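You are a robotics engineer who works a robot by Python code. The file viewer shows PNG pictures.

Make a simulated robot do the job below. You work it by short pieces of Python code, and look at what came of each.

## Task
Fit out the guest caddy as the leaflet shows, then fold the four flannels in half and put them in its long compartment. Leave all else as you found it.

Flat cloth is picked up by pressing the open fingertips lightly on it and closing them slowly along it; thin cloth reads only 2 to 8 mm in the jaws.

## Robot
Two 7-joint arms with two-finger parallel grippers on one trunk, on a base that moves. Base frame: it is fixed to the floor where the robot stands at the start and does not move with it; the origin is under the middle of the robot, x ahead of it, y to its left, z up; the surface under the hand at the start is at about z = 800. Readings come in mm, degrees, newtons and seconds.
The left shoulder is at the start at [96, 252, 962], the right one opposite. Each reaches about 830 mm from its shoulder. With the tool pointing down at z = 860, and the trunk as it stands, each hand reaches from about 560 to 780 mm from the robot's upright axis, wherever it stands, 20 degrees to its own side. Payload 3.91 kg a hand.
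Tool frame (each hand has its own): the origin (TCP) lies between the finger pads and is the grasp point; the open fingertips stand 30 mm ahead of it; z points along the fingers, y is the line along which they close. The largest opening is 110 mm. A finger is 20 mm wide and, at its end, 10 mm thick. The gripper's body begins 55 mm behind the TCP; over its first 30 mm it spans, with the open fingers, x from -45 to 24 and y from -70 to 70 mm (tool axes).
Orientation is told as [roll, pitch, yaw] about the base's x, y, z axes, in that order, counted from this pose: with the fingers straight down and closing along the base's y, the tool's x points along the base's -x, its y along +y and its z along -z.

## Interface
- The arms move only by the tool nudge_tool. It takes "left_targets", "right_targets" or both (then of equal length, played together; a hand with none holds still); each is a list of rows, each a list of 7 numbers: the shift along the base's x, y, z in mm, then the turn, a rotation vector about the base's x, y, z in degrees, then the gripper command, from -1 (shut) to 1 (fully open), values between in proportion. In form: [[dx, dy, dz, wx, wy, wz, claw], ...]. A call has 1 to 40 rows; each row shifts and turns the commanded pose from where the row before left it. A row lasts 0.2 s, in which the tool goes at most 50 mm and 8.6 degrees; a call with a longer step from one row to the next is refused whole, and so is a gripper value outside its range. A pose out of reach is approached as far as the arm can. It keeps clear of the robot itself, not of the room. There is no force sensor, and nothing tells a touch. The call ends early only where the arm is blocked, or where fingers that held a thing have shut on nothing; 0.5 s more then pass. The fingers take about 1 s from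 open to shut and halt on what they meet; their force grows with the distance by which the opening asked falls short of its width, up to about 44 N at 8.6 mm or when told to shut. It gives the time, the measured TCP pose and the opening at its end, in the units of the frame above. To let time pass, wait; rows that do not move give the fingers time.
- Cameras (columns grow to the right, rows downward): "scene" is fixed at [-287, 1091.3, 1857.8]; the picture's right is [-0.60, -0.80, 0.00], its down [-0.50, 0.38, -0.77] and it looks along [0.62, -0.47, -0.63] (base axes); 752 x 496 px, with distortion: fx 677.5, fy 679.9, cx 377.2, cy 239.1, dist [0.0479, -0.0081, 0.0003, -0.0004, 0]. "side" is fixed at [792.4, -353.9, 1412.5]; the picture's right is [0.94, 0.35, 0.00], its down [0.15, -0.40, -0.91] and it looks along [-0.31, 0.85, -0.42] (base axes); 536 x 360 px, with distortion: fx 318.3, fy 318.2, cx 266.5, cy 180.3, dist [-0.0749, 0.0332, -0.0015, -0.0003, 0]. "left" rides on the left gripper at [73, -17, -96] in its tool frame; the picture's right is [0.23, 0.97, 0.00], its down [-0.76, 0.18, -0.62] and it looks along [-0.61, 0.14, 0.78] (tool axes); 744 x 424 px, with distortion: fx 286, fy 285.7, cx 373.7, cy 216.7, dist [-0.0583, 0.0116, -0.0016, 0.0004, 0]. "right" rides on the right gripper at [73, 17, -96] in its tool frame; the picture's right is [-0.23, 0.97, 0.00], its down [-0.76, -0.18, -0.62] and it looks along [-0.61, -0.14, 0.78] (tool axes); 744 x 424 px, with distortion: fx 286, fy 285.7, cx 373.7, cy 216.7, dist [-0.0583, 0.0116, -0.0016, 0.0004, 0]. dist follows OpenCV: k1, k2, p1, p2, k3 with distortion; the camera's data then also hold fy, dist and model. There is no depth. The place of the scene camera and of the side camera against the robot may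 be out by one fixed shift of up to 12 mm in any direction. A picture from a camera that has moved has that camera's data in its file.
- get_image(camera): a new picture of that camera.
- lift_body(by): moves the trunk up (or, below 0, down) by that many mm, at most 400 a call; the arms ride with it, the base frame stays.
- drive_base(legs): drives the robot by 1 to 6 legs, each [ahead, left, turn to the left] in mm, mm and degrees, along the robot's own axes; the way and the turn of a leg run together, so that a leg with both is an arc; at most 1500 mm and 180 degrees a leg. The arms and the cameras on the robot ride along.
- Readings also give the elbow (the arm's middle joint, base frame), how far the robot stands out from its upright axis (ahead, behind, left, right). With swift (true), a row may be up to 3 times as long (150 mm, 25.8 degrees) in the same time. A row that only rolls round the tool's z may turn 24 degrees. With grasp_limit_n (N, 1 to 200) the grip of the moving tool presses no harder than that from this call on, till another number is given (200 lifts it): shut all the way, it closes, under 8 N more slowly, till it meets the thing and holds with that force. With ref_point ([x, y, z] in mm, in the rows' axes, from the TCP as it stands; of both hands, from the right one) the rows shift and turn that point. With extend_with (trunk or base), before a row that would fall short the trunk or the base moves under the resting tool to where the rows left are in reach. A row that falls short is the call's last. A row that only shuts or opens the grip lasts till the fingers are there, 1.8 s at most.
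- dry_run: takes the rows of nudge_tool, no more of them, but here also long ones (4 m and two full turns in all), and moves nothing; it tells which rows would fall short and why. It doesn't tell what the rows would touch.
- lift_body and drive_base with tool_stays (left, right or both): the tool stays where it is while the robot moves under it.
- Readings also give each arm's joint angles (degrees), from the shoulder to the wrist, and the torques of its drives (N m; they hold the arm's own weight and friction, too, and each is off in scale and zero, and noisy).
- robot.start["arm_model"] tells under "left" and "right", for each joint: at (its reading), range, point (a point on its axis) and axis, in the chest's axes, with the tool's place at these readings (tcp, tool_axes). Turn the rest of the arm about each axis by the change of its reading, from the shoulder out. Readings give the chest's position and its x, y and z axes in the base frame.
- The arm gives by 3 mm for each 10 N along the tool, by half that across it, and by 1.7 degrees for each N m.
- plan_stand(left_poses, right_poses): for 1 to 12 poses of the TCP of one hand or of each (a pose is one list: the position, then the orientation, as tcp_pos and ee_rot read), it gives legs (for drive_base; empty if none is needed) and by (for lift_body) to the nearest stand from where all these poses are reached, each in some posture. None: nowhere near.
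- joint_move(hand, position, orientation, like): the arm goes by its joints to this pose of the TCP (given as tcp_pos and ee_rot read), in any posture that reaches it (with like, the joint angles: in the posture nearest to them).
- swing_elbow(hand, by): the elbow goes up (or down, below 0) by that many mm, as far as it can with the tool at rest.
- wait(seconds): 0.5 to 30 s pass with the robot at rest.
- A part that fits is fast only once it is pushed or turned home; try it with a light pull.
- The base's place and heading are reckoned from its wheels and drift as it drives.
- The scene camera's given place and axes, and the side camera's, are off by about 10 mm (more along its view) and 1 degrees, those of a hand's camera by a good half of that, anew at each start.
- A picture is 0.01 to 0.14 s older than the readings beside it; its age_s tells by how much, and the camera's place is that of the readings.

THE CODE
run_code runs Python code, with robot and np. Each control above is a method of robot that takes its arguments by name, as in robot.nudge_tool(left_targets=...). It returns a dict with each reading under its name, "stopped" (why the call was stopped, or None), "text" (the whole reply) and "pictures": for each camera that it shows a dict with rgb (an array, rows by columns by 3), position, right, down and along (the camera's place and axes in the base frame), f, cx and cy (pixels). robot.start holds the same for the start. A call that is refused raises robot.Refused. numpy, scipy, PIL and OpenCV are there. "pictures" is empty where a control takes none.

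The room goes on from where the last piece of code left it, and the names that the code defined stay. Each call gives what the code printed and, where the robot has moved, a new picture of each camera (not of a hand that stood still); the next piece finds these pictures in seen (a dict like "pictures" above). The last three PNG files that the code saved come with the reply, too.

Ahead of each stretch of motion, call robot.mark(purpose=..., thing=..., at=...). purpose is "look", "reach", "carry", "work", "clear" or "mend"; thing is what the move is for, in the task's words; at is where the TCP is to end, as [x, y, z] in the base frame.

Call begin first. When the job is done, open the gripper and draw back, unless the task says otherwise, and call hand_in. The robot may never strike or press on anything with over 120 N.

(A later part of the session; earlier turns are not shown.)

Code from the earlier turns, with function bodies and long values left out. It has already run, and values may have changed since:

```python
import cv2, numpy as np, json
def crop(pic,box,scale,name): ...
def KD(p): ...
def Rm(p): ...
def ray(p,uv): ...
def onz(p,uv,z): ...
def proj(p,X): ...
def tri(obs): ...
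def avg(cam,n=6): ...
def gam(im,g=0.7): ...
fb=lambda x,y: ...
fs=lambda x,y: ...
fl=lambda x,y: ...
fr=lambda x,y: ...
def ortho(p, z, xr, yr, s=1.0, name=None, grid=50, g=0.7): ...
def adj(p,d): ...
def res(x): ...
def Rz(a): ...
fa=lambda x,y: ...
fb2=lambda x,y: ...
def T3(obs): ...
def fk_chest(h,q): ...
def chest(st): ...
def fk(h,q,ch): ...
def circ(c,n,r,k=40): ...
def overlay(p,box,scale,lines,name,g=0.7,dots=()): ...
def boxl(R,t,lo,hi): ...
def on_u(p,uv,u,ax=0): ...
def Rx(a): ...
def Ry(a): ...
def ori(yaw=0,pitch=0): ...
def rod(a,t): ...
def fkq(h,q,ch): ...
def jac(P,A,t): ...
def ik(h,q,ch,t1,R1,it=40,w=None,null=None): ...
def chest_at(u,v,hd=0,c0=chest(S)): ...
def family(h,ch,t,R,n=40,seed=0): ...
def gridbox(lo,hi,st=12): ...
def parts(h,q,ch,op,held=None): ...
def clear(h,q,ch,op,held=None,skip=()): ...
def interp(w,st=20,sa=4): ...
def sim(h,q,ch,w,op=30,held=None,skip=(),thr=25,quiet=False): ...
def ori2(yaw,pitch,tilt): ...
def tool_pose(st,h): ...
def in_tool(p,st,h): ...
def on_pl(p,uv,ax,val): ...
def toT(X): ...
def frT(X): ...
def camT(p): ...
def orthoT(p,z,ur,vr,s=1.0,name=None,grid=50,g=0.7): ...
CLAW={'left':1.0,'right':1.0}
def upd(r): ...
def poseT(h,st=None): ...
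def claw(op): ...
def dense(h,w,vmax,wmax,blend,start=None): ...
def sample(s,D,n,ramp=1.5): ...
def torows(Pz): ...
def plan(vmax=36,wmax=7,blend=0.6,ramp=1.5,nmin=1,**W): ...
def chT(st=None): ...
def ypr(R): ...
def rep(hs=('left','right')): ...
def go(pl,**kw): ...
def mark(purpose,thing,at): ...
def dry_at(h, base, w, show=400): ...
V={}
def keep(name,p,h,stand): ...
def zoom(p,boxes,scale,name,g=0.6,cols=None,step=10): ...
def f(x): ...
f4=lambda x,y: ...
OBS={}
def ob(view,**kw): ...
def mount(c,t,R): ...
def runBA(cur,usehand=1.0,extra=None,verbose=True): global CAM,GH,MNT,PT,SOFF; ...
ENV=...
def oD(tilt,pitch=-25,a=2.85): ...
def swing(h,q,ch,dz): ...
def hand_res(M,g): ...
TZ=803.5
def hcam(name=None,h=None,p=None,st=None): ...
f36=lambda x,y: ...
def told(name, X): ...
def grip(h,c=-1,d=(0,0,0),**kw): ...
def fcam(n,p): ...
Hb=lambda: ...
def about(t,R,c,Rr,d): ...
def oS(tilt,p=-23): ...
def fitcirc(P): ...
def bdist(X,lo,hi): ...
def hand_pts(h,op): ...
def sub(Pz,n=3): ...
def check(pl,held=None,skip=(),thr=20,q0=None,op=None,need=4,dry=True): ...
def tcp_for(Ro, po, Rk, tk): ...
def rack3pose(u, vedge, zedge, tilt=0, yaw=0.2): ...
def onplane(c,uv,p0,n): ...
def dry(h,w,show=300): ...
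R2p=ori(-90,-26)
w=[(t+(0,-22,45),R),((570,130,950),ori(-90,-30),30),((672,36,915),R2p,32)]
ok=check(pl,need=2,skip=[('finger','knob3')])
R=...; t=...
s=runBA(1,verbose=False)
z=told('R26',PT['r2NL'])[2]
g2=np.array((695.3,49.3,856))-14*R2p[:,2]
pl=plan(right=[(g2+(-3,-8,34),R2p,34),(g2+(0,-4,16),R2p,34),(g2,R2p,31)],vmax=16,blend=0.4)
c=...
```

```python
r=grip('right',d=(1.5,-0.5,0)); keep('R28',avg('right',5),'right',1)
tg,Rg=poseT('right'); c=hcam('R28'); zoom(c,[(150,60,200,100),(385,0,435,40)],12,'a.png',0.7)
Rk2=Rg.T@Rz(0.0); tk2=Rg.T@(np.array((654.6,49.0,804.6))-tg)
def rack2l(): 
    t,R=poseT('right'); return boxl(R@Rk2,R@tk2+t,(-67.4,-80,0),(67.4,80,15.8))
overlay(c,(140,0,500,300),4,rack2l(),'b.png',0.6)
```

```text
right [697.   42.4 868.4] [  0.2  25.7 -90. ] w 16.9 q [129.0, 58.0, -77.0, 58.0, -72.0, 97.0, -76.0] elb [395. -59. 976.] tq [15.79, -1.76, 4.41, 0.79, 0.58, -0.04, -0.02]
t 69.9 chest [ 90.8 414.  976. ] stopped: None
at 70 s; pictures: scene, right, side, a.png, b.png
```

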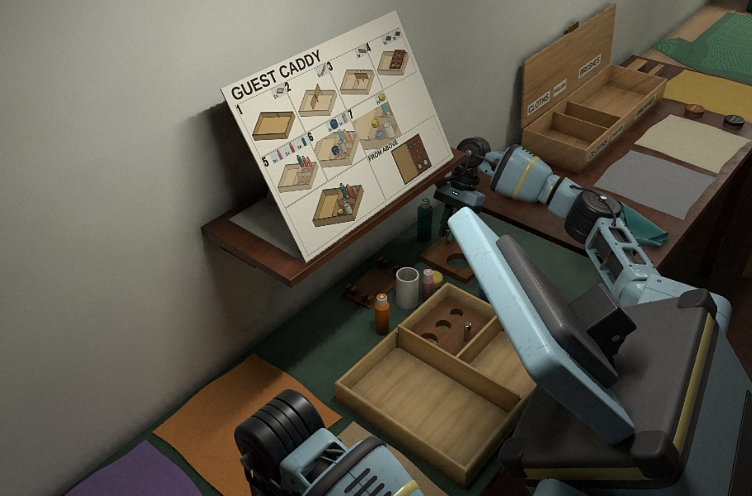

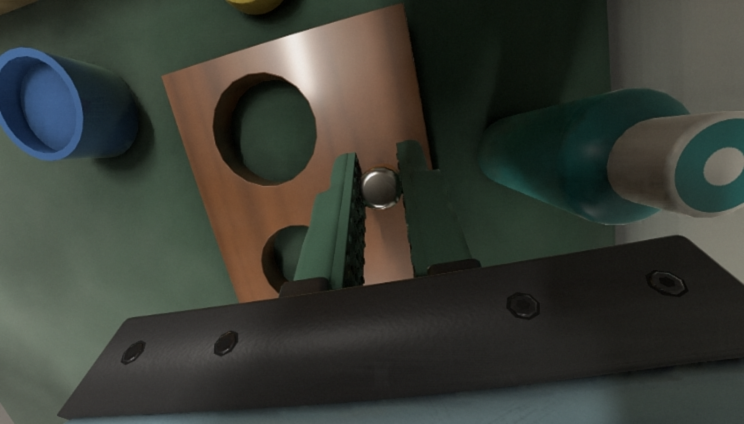

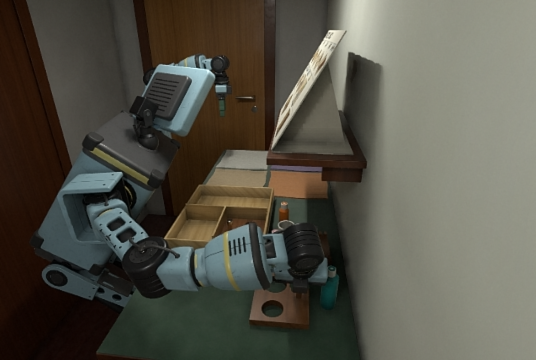

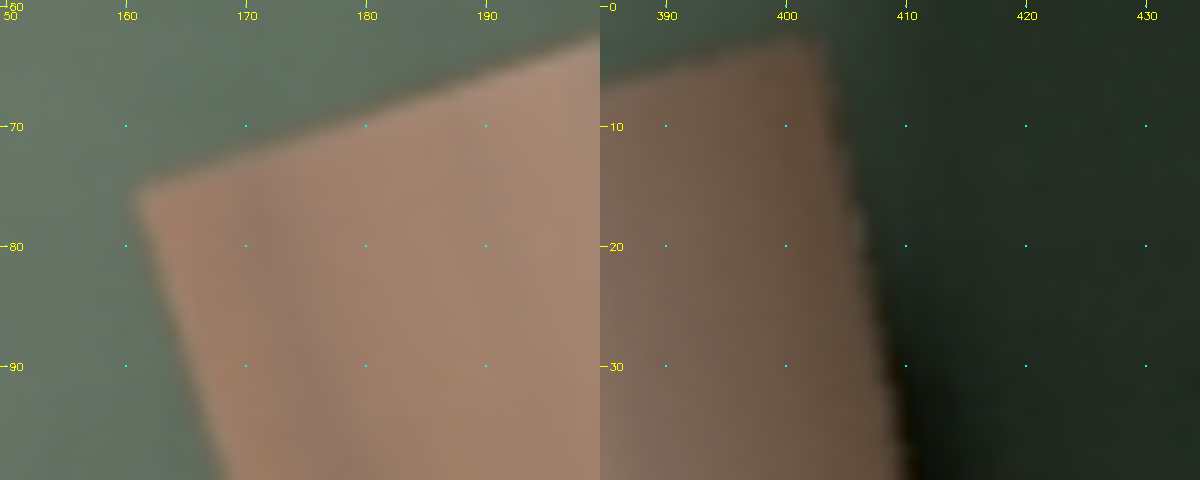

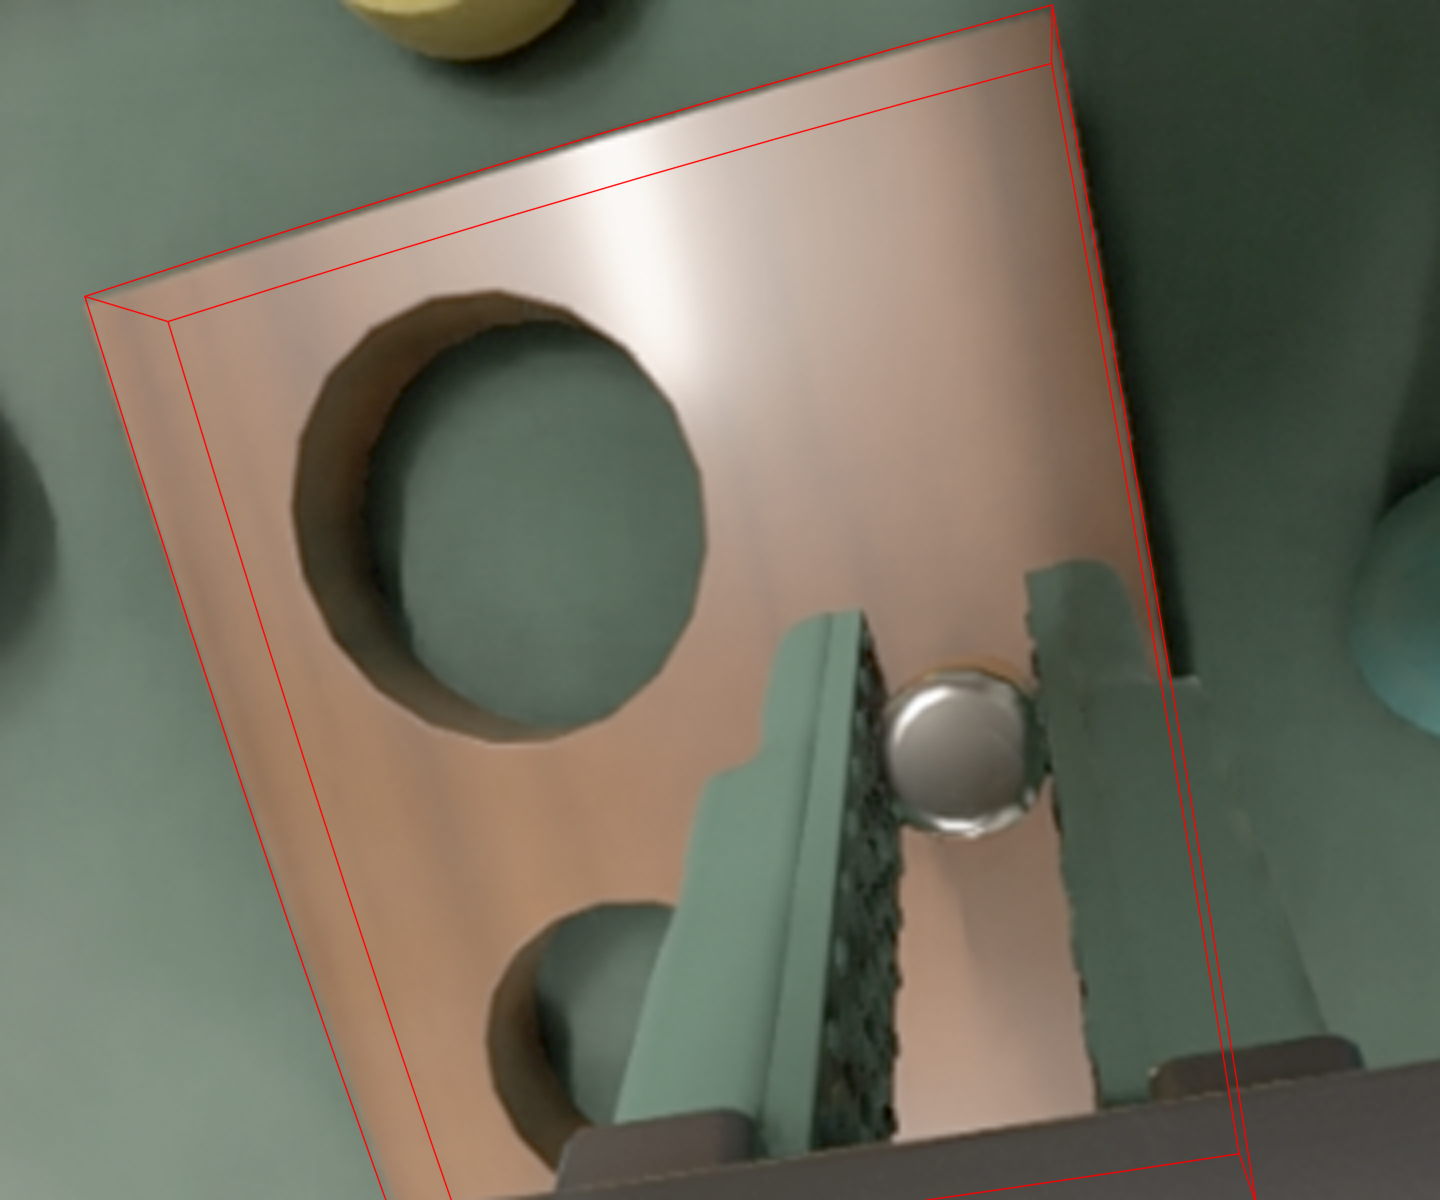

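```python
tk2=Rg.T@(np.array((654.5,48.4,804.6))-tg)
H2=gridbox((-67.4,-80,0),(67.4,80,15.8),12)@Rk2.T+tk2
ENV.pop('rack2');ENV.pop('knob2')
def rack2pose(u,vedge,zedge,tilt=0,yaw=0.3):
    Ro=Rz(yaw)@Rx(-tilt); return tcp_for(Ro,np.array((u,vedge,zedge))-Ro@np.array((0,80,0)),Rk2,tk2)
wA=rack2pose(368.2,370.3,862,6.5); wH=rack2pose(367,367,893,6.5)
pl=plan(right=[(tg+(-2,0,18),Rg),(tg+(-25,0,70),Rg),((540,90,965),Rg),((430,240,975),wH[1]),wH,wA],vmax=32,blend=0.5,ramp=2.5)
if check(pl,held=H2,op=17,need=1,skip=[('held','table')]):
    mark('carry','dish and tumbler rack',(412,287,876)); r=go(pl); keep('R29',avg('right',5),'right',1)
    c=hcam('R29'); zoom(c,[(120,40,220,130),(370,0,470,130)],8,'a.png',0.7)
```

```text
right 18 rows; q [142.  59. -73. 134. -64.  86.  -0.] err0 elbz [976, 993, 993, 992, 1004, 1028, 1022, 1022] {'body/tealcap': (11, 0.0), 'held/cadN': (4, 18.0), 'held/longIn': (6, 18.0), 'held/shortIn': (2, 18.0)}
dry: every row is in reach | clear
right miss [-0.1 -0.2 -0. ] 0.28
right [411.  292.1 935.1] [  0.2  19.4 -89.5] w 16.8 q [143.0, 59.0, -74.0, 134.0, -63.0, 86.0, -1.0] elb [ 383.  -64. 1022.] tq [10.81, -3.42, 4.12, -3.36, 0.03, -0.6, 0.08]
t 74.0 chest [ 91.  414.  974.6] stopped: None
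at 74 s; pictures: scene, right, side, a.png
```

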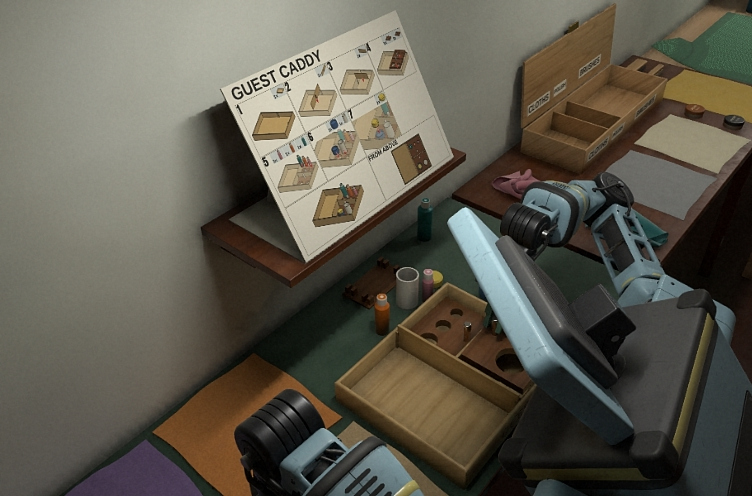

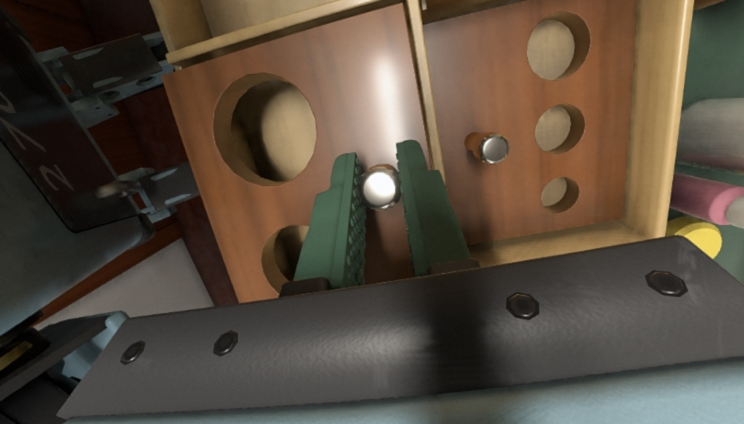

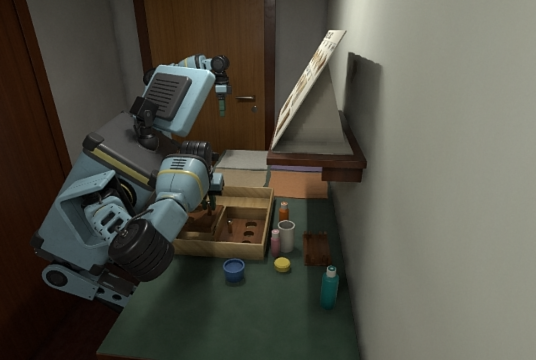

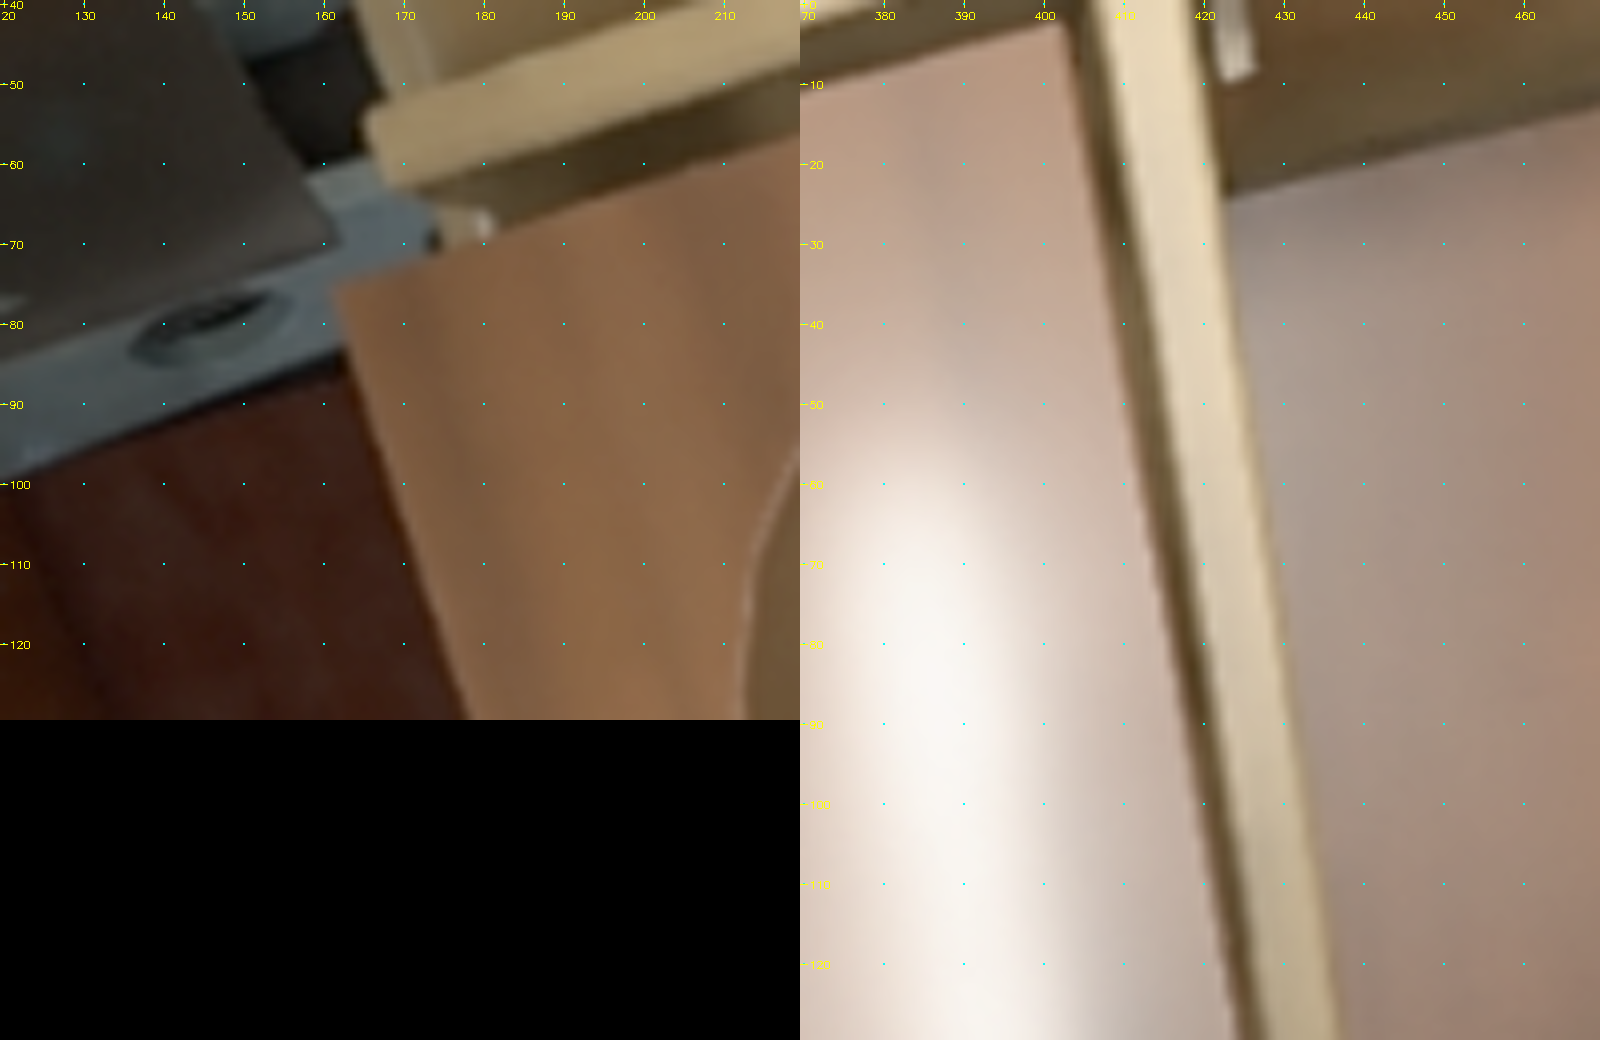

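```python
t,R=poseT('right'); Ro=R@Rk2; po=R@(Rk2@[0,0,15.8]+tk2)+t
print('rack',onplane(c,[(160.7,75.2),(402.2,2.1),(424.2,129),(178,129),(219,56.2)],po,Ro[:,2]).round(1).tolist())
print('model',[(R@(Rk2@k+tk2)+t).round(1).tolist() for k in([-67.4,80,15.8],[67.4,80,15.8])])
print('short -u edge',onz(c,[(406.3,0),(416,60),(428.2,129)],870.7).round(1).tolist(),'+u',onz(c,[(417.7,0),(437.3,129)],870.7).round(1).tolist())
print('long face top',onz(c,[(167.5,63.2),(219,47.5),(380,1)],870.7).round(1).tolist(),'end',onz(c,[(164.4,53.3)],870.7).round(1))
print('rib',onz(c,[(422.5,10),(426.3,8.8)],856).round(1).tolist(),'near rim outer',onz(c,[(164,40),(167.7,51),(174.3,70.5)],855).round(1).tolist())
zoom(c,[(500,0,620,230)],5,'a.png',0.6)
```

```text
rack [[300.2, 371.2, 878.0], [435.0, 372.6, 877.9], [435.3, 312.6, 884.6], [300.7, 341.8, 881.2], [337.1, 371.6, 878.0]]
model [[300.4, 371.3, 877.9], [435.2, 372.5, 878.0]]
short -u edge [[437.8, 375.3, 870.7], [437.9, 347.2, 870.7], [438.7, 311.2, 870.7]] +u [[443.3, 374.0, 870.7], [443.6, 310.2, 870.7]]
long face top [[301.6, 378.1, 870.7], [334.8, 377.9, 870.7], [424.9, 377.8, 870.7]] end [[301.9 383.3 870.7]]
rib [[447.0, 373.2, 856.0], [449.1, 373.3, 856.0]] near rim outer [[293.6, 395.7, 855.0], [293.4, 389.6, 855.0], [293.1, 378.3, 855.0]]
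at 74 s; pictures: a.png
```

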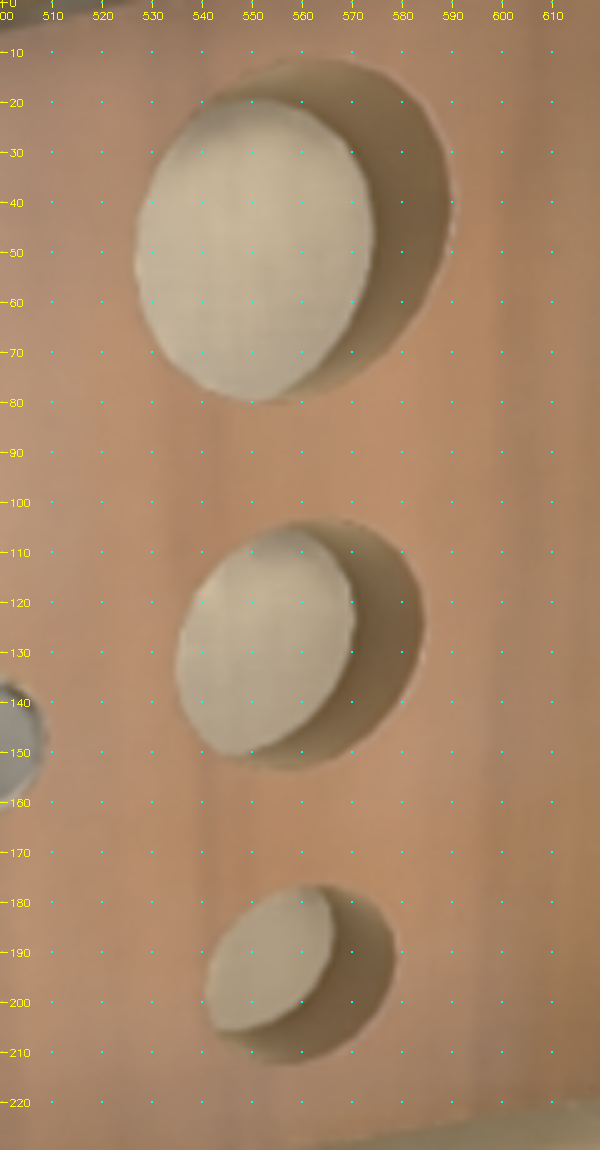

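```python
HOL={k:fitcirc(onz(c,v,827.5)) for k,v in dict(big=[(563,11.3),(590,40),(553,79.8),(526.5,51),(583,21),(533,71),(575,70.5)],mid=[(565,103.2),(584.5,124),(557,153.5),(534.5,131),(578,141)],small=[(563,176.2),(578.7,191),(556,212.3),(540.5,198)]).items()}; print(HOL)
u2=369.7
pl=plan(right=[rack2pose(u2,369.3,860.5,6.5,0.15),rack2pose(u2,369.3,841.5,6.5,0.15)],vmax=4.5,blend=0.25,ramp=1)
r=go(pl); keep('R30',avg('right',5),'right',1)
c=hcam('R30'); zoom(c,[(120,40,220,130),(370,0,470,130)],8,'a.png',0.7)
```

```text
{'big': (array([532.4, 342.8]), 19.8), 'mid': (array([532.2, 290.7]), 17.0), 'small': (array([532.1, 242.5]), 14.0)}
right miss [ 0.1 -0.5  0.8] 0.3
right [412.5 290.6 915.4] [  0.4  19.4 -89.9] w 16.8 q [141.0, 60.0, -75.0, 136.0, -66.0, 84.0, -1.0] elb [ 381.  -68. 1013.] tq [10.87, -1.98, 4.18, -3.25, 0.08, -0.59, 0.01]
t 75.4 chest [ 91.  414.  974.6] stopped: None
at 75 s; pictures: scene, right, side, a.png
```

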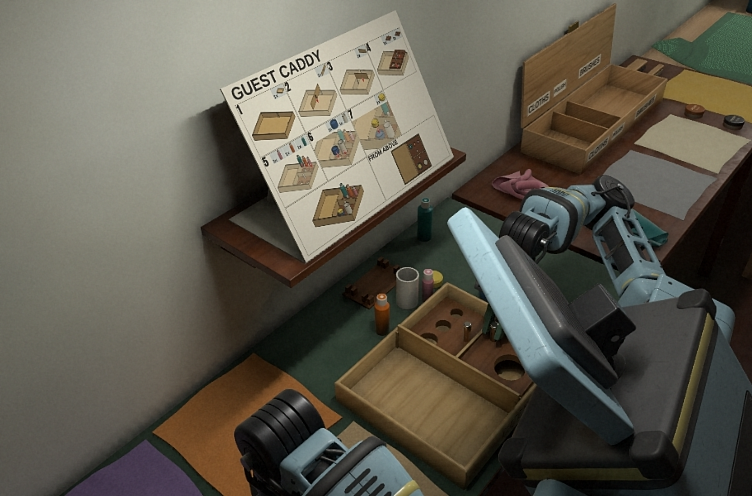

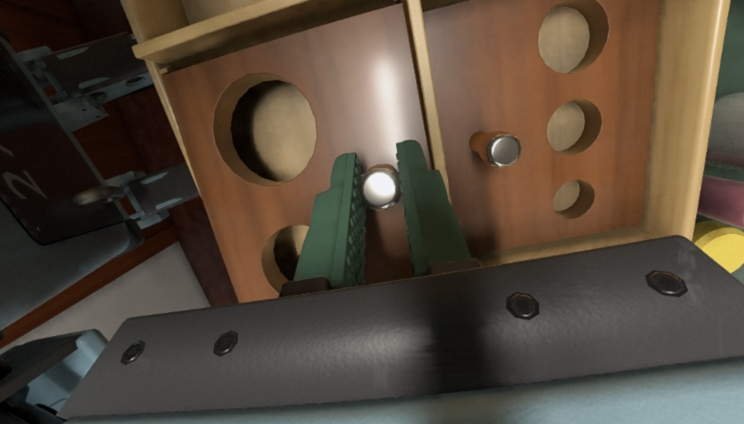

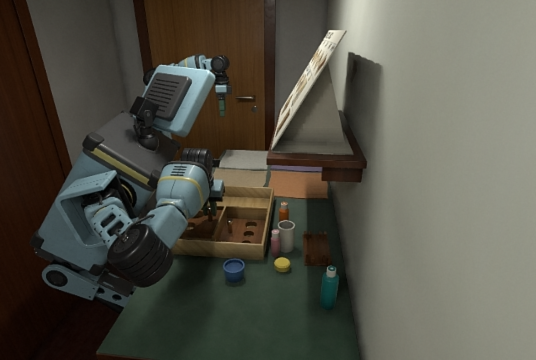

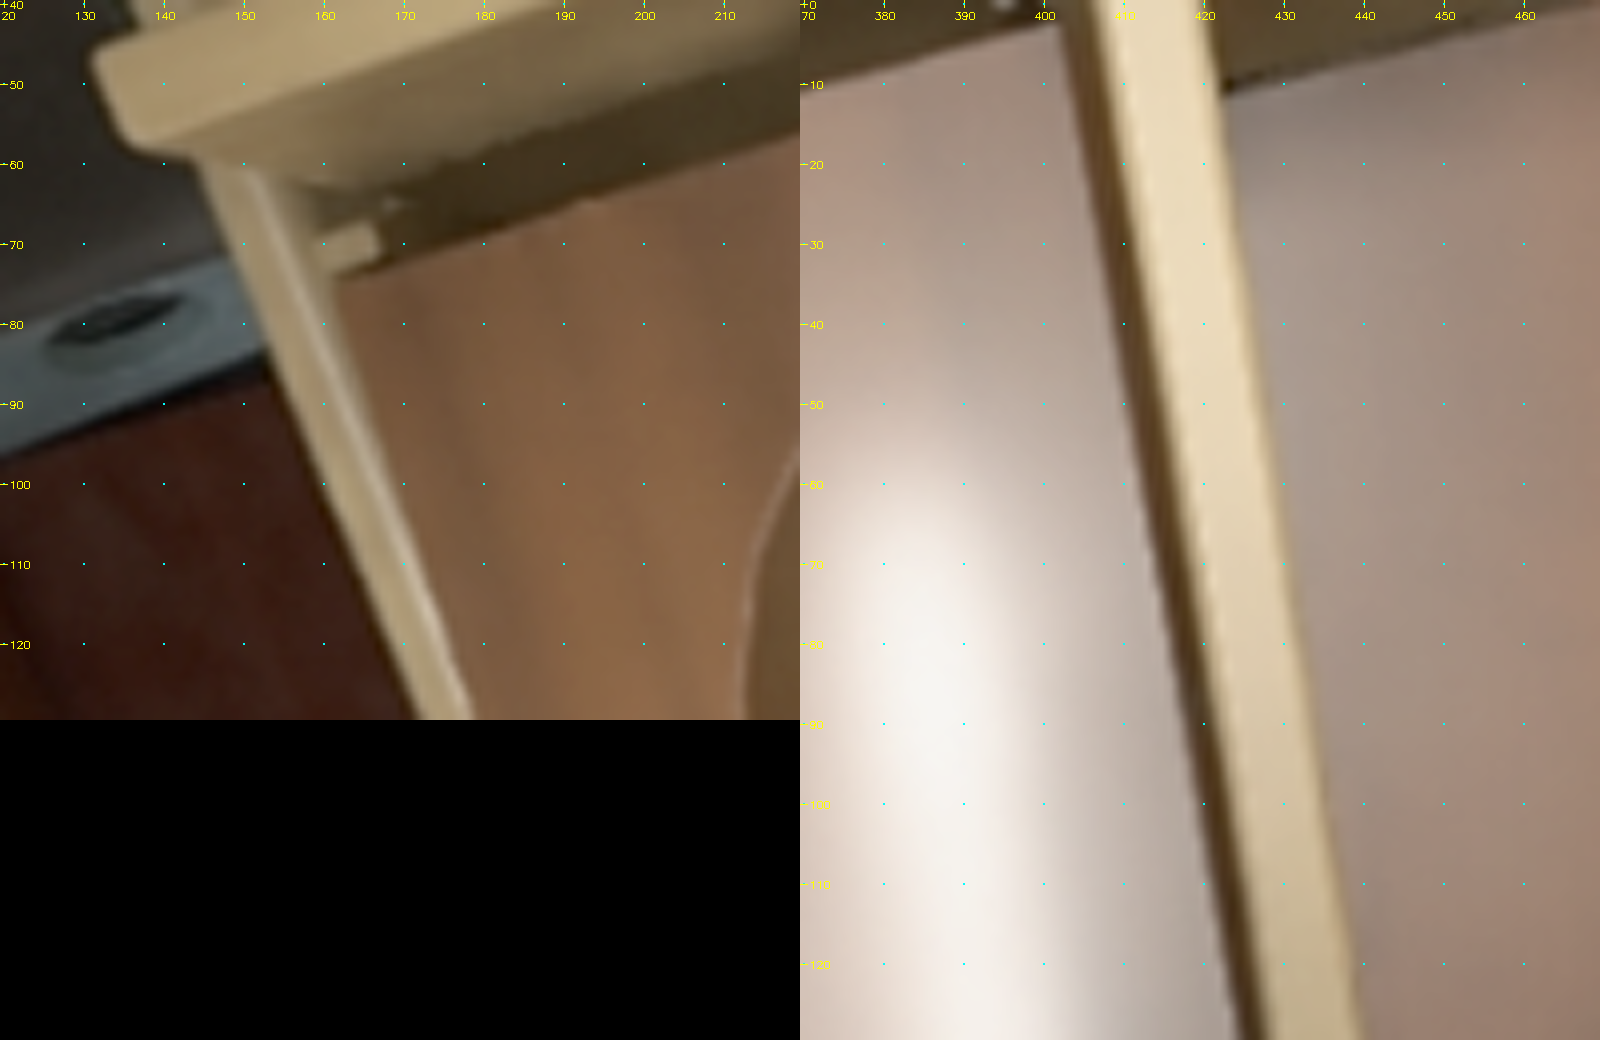

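```python
t,R=poseT('right'); Ro=R@Rk2; po=R@(Rk2@[0,0,15.8]+tk2)+t
rb=onz(c,[(164,72.8),(395,1.0)],856); rk=onplane(c,[(164,74.2),(395,4.1)],po,Ro[:,2]); print(rb.round(1),rk.round(1))
e0=R@(Rk2@[0,80,0]+tk2)+t; e1=R@(Rk2@[0,80,15.8]+tk2)+t; print(e0.round(1),e1.round(1))
gap=rb[:,1]-rk[:,1]; yaw0=np.degrees(np.arctan2(Ro[1,0],Ro[0,0])); dy=np.degrees((gap[1]-gap[0])/128)*0.6
ve=e1[1]+gap.mean()-0.6; print(gap,yaw0,dy,ve)
pl=plan(right=[rack2pose(u2,ve,850,3.2,yaw0+dy),rack2pose(u2,ve,838,1.5,yaw0+dy)],vmax=4,wmax=1.3,blend=0.25,ramp=1)
if check(pl,op=17,need=1):
    r=go(pl); keep('R31',avg('right',5),'right',1); sd31=avg('side',6)
    overlay(hcam('R31'),(140,0,500,300),4,rack2l(),'a.png',0.6); zoom(sd31,[(150,195,240,260)],12,'b.png',0.6)
```

```text
[[303.6 371.9 856. ]
 [434.3 372.9 856. ]] [[304.7 370.6 857.9]
 [433.9 370.9 858.3]]
[370.2 369.1 842.4] [370.2 370.9 858.1]
[1.24419837 2.01374316] 0.03374189551057507 0.20667969784501952 371.88463921060963
right 8 rows; q [137.  64. -75. 138. -68.  79.  -4.] err0 elbz [1012, 1008, 1002, 998] {'finger/shortIn': (7, 8.0)}
dry: every row is in reach | clear
right miss [-0.4  0.4 -0.4] 0.34
right [412.2 288.1 903.6] [  0.2  23.9 -89.6] w 16.8 q [137.0, 64.0, -74.0, 138.0, -68.0, 79.0, -4.0] elb [367. -83. 998.] tq [10.4, -2.03, 4.23, -2.98, 0.13, -0.63, 0.03]
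t 77.4 chest [ 91.1 414.1 974.6] stopped: None
at 77 s; pictures: scene, right, side, a.png, b.png
```

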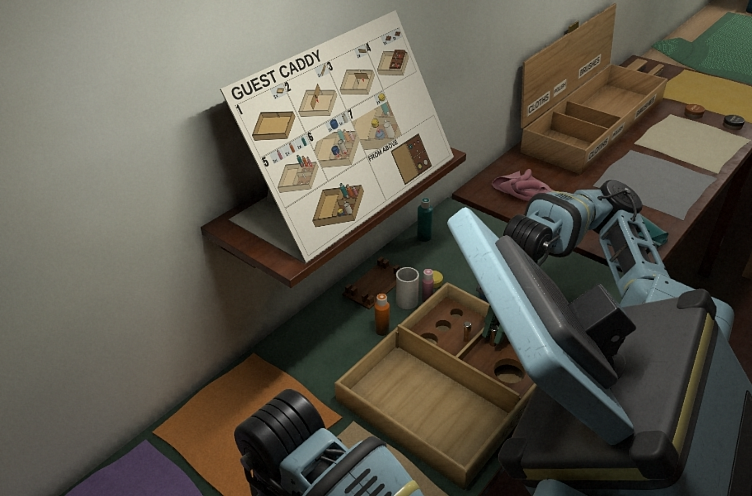

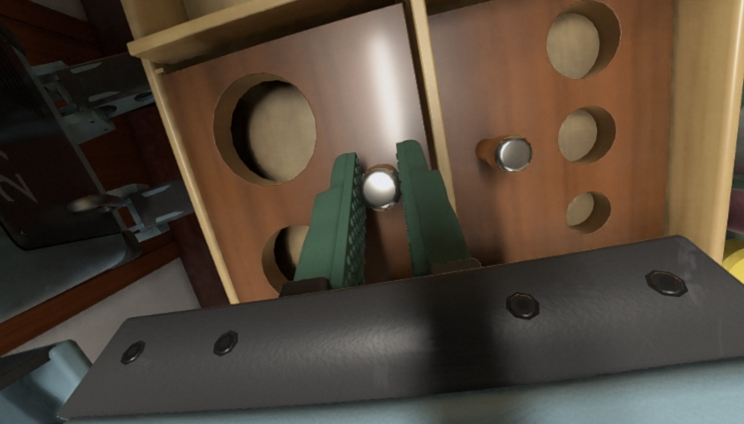

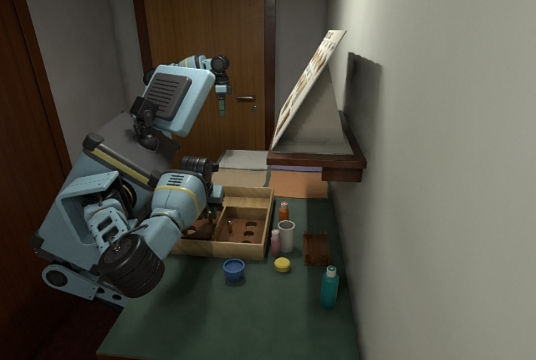

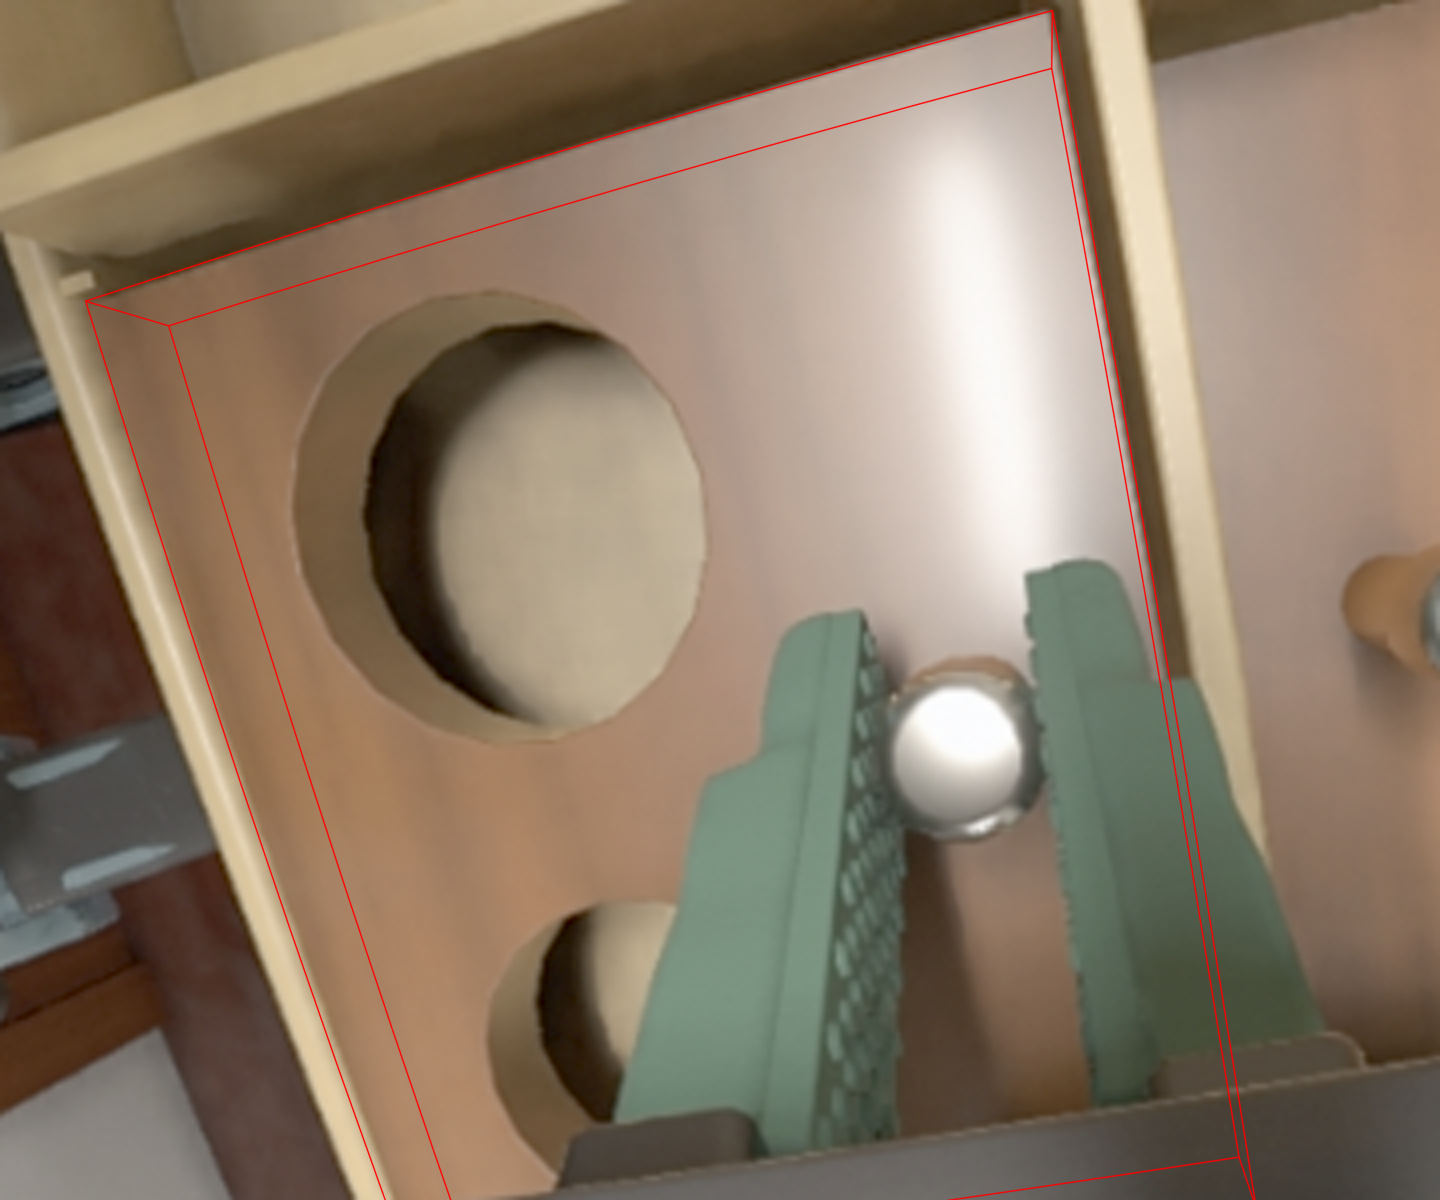

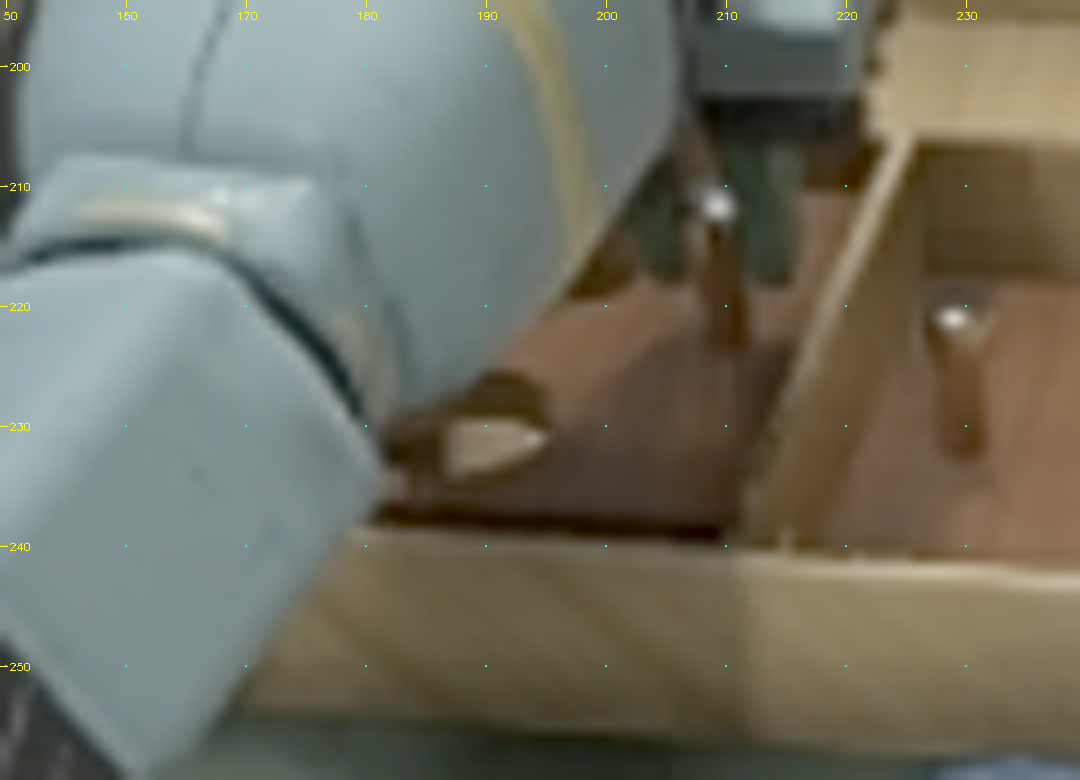

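```python
pl=plan(right=[rack2pose(u2,ve,826,0.3,yaw0+dy),rack2pose(u2,ve,809.5,0,yaw0+dy)],vmax=7,wmax=2,blend=0.3,ramp=1.5)
if check(pl,op=17,need=0):
    r=go(pl); keep('R32',avg('right',5),'right',1); t,R=poseT('right'); print('rack bottom',(R@tk2+t).round(1))
    overlay(hcam('R32'),(100,0,500,300),4,rack2l(),'a.png',0.6)
```

```text
right 6 rows; q [133.  67. -76. 140. -72.  74.  -5.] err0 elbz [998, 989, 983, 983] {'finger/shortIn': (2, 6.0)}
dry: every row is in reach | clear
right miss [0.6 0.2 1.6] 0.35
right [413.1 286.2 874.9] [ -0.1  25.9 -89.8] w 16.8 q [132.0, 67.0, -76.0, 140.0, -72.0, 75.0, -6.0] elb [357. -93. 982.] tq [8.81, -1.06, 3.44, -1.86, 0.05, -0.47, 0.08]
t 78.8 chest [ 90.8 414.  974.7] stopped: None
rack bottom [370.3 292.2 811.3]
at 79 s; pictures: scene, right, side, a.png
```

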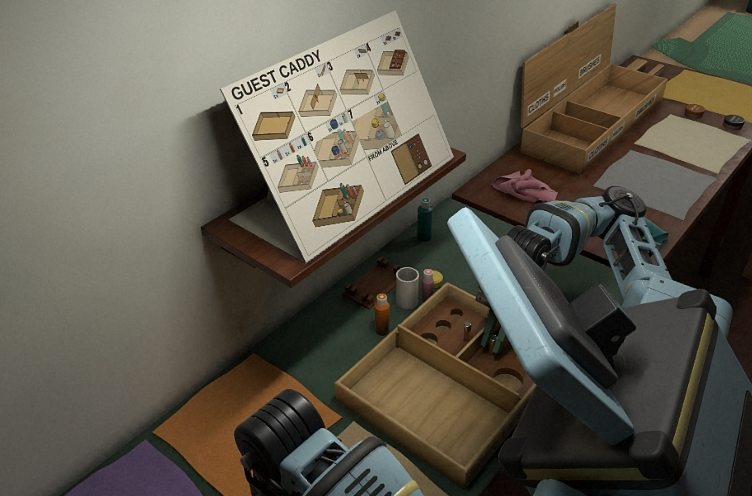

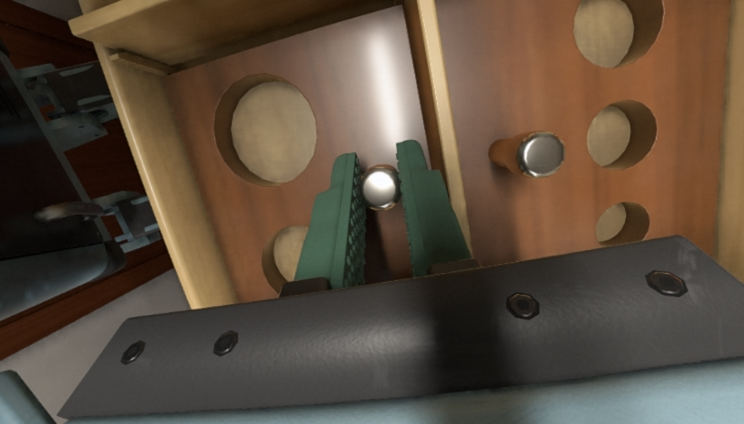

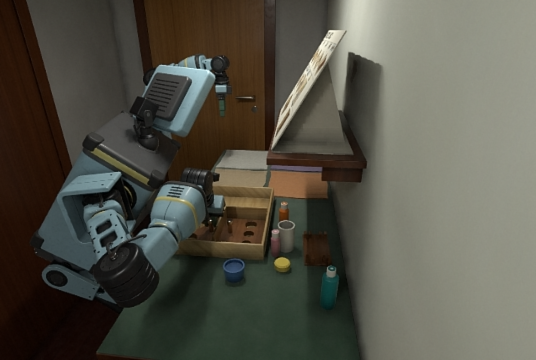

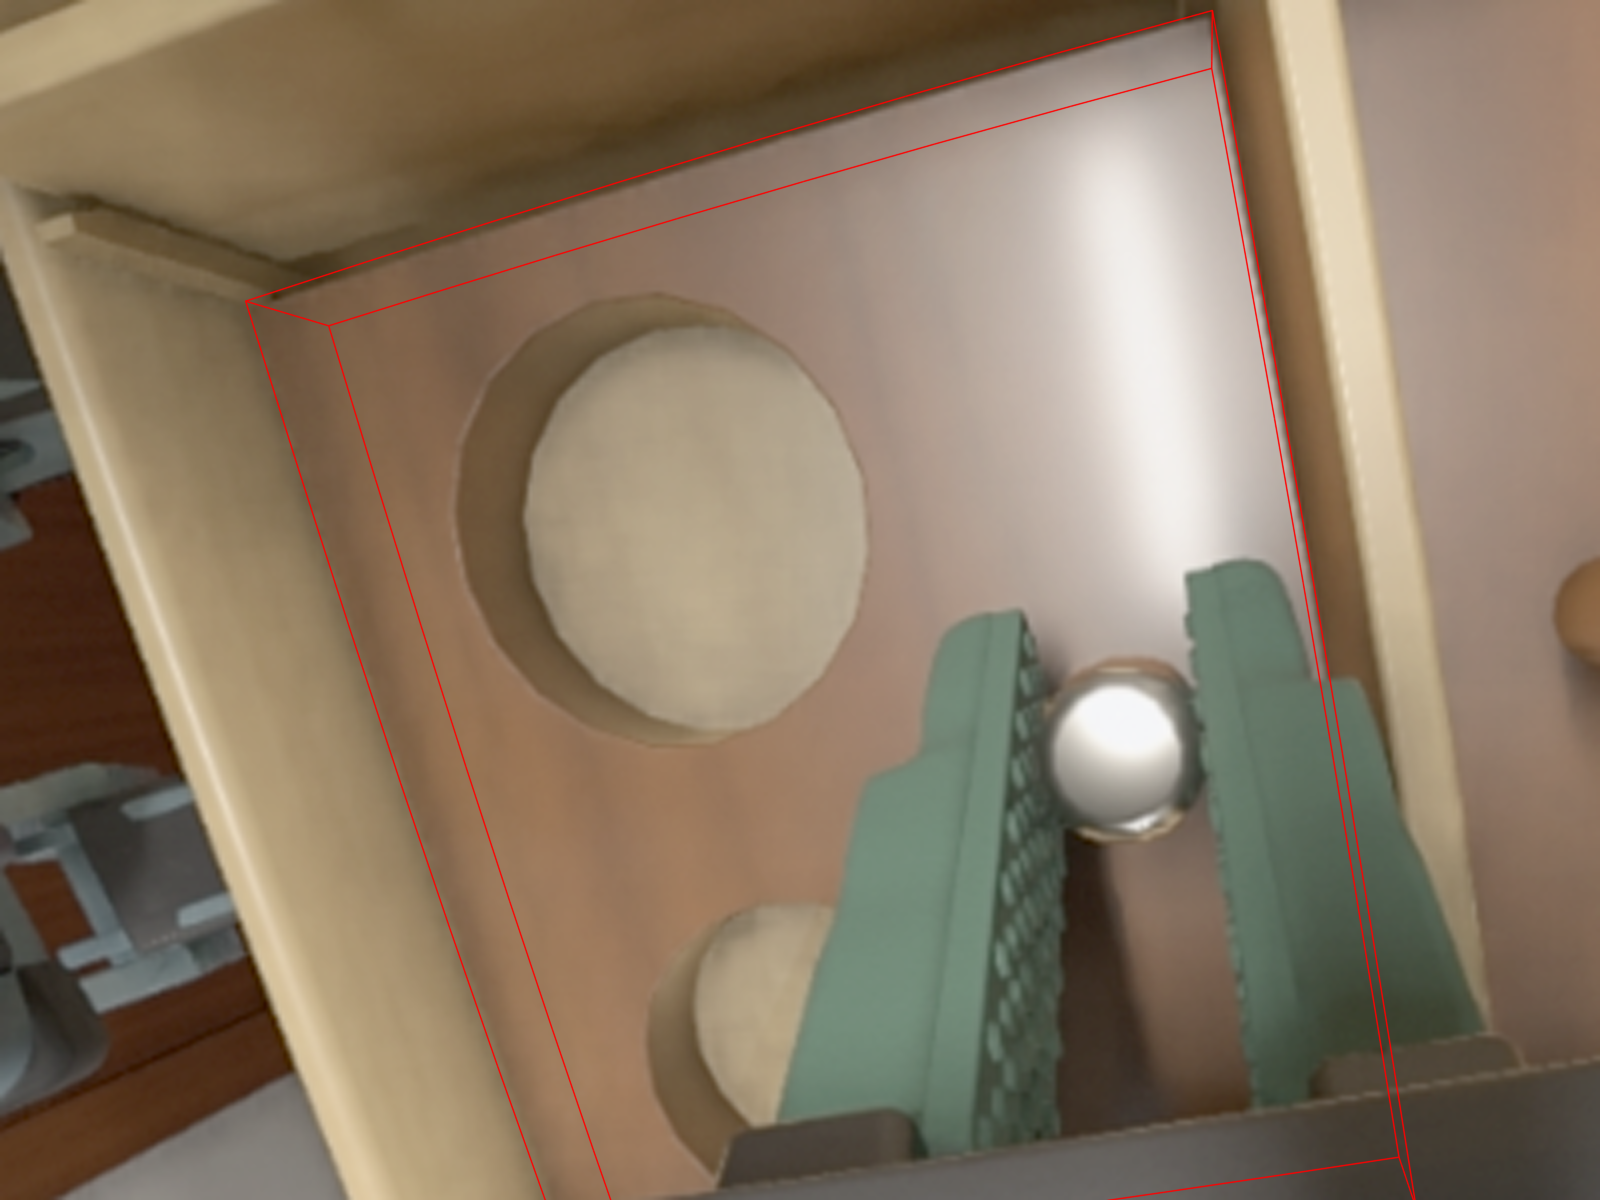

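```python
ENV['rack2']=((303,212,TZ),(438,372,828)); ENV['knob2']=((412.8,292,TZ),(8.8,872)); ENV['pink']=((624.5,227.5,TZ),(12.5,888))
t,R=poseT('right'); RB=ori(-130,-35)
gp=np.array((624.5,227.5,864))-19*RB[:,2]
w=[(t+(0,-8,40),R),((500,225,945),ori(-108,-31),30),(gp-50*RB[:,2],RB,36)]
CLAW['right']=claw(22); pl=plan(right=w,vmax=34); ok=check(pl,need=-1,skip=[('finger','knob2')]); CLAW['right']=-1
if ok:
    mark('clear','dish and tumbler rack',t+(0,-8,40))
    r=upd(robot.nudge_tool(right_targets=[[-0.3,0,1.5,0,0,0,claw(20)],[0,0,0,0,0,0,claw(22)]])); CLAW['right']=claw(22); rep(['right'])
    t,R=poseT('right'); w[0]=(t+(0,-8,40),R)
    pl=plan(right=w,vmax=32,ramp=2); mark('reach','pink bottle',gp); r=go(pl); keep('R33',avg('right',5),'right',1)
    zoom(V['R33']['p'],[(280,20,480,240)],6,'a.png',0.6)
```

```text
right 10 rows; q [133.  71. -76. 114. -83.  72.   5.] err0 elbz [982, 994, 990, 983, 983] {'finger/pink': (16, 9.3), 'finger/shortIn': (0, 0.0), 'finger/rack3': (19, 0.0), 'finger/rack2': (15, 0.0)}
dry: every row is in reach | clear
right [412.2 285.8 874.7] [ -0.1  25.9 -89.8] w 21.8 q [132.0, 67.0, -76.0, 140.0, -72.0, 75.0, -6.0] elb [357. -94. 982.] tq [10.05, -1.03, 3.92, -1.81, 0.15, -0.47, 0.03]
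t 79.3 chest [ 91.  414.  974.6] stopped: None
right miss [0.2 1.  0.8] 0.39
right [599.2 198.1 921.3] [ 1.000e-01  3.470e+01 -1.302e+02] w 35.8 q [135.0, 71.0, -78.0, 114.0, -83.0, 72.0, 5.0] elb [ 337. -108.  985.] tq [11.4, -2.38, 5.17, -0.61, -0.16, -0.6, 0.03]
t 81.7 chest [ 91.1 414.1 974.4] stopped: None
at 82 s; pictures: scene, right, side, a.png
```

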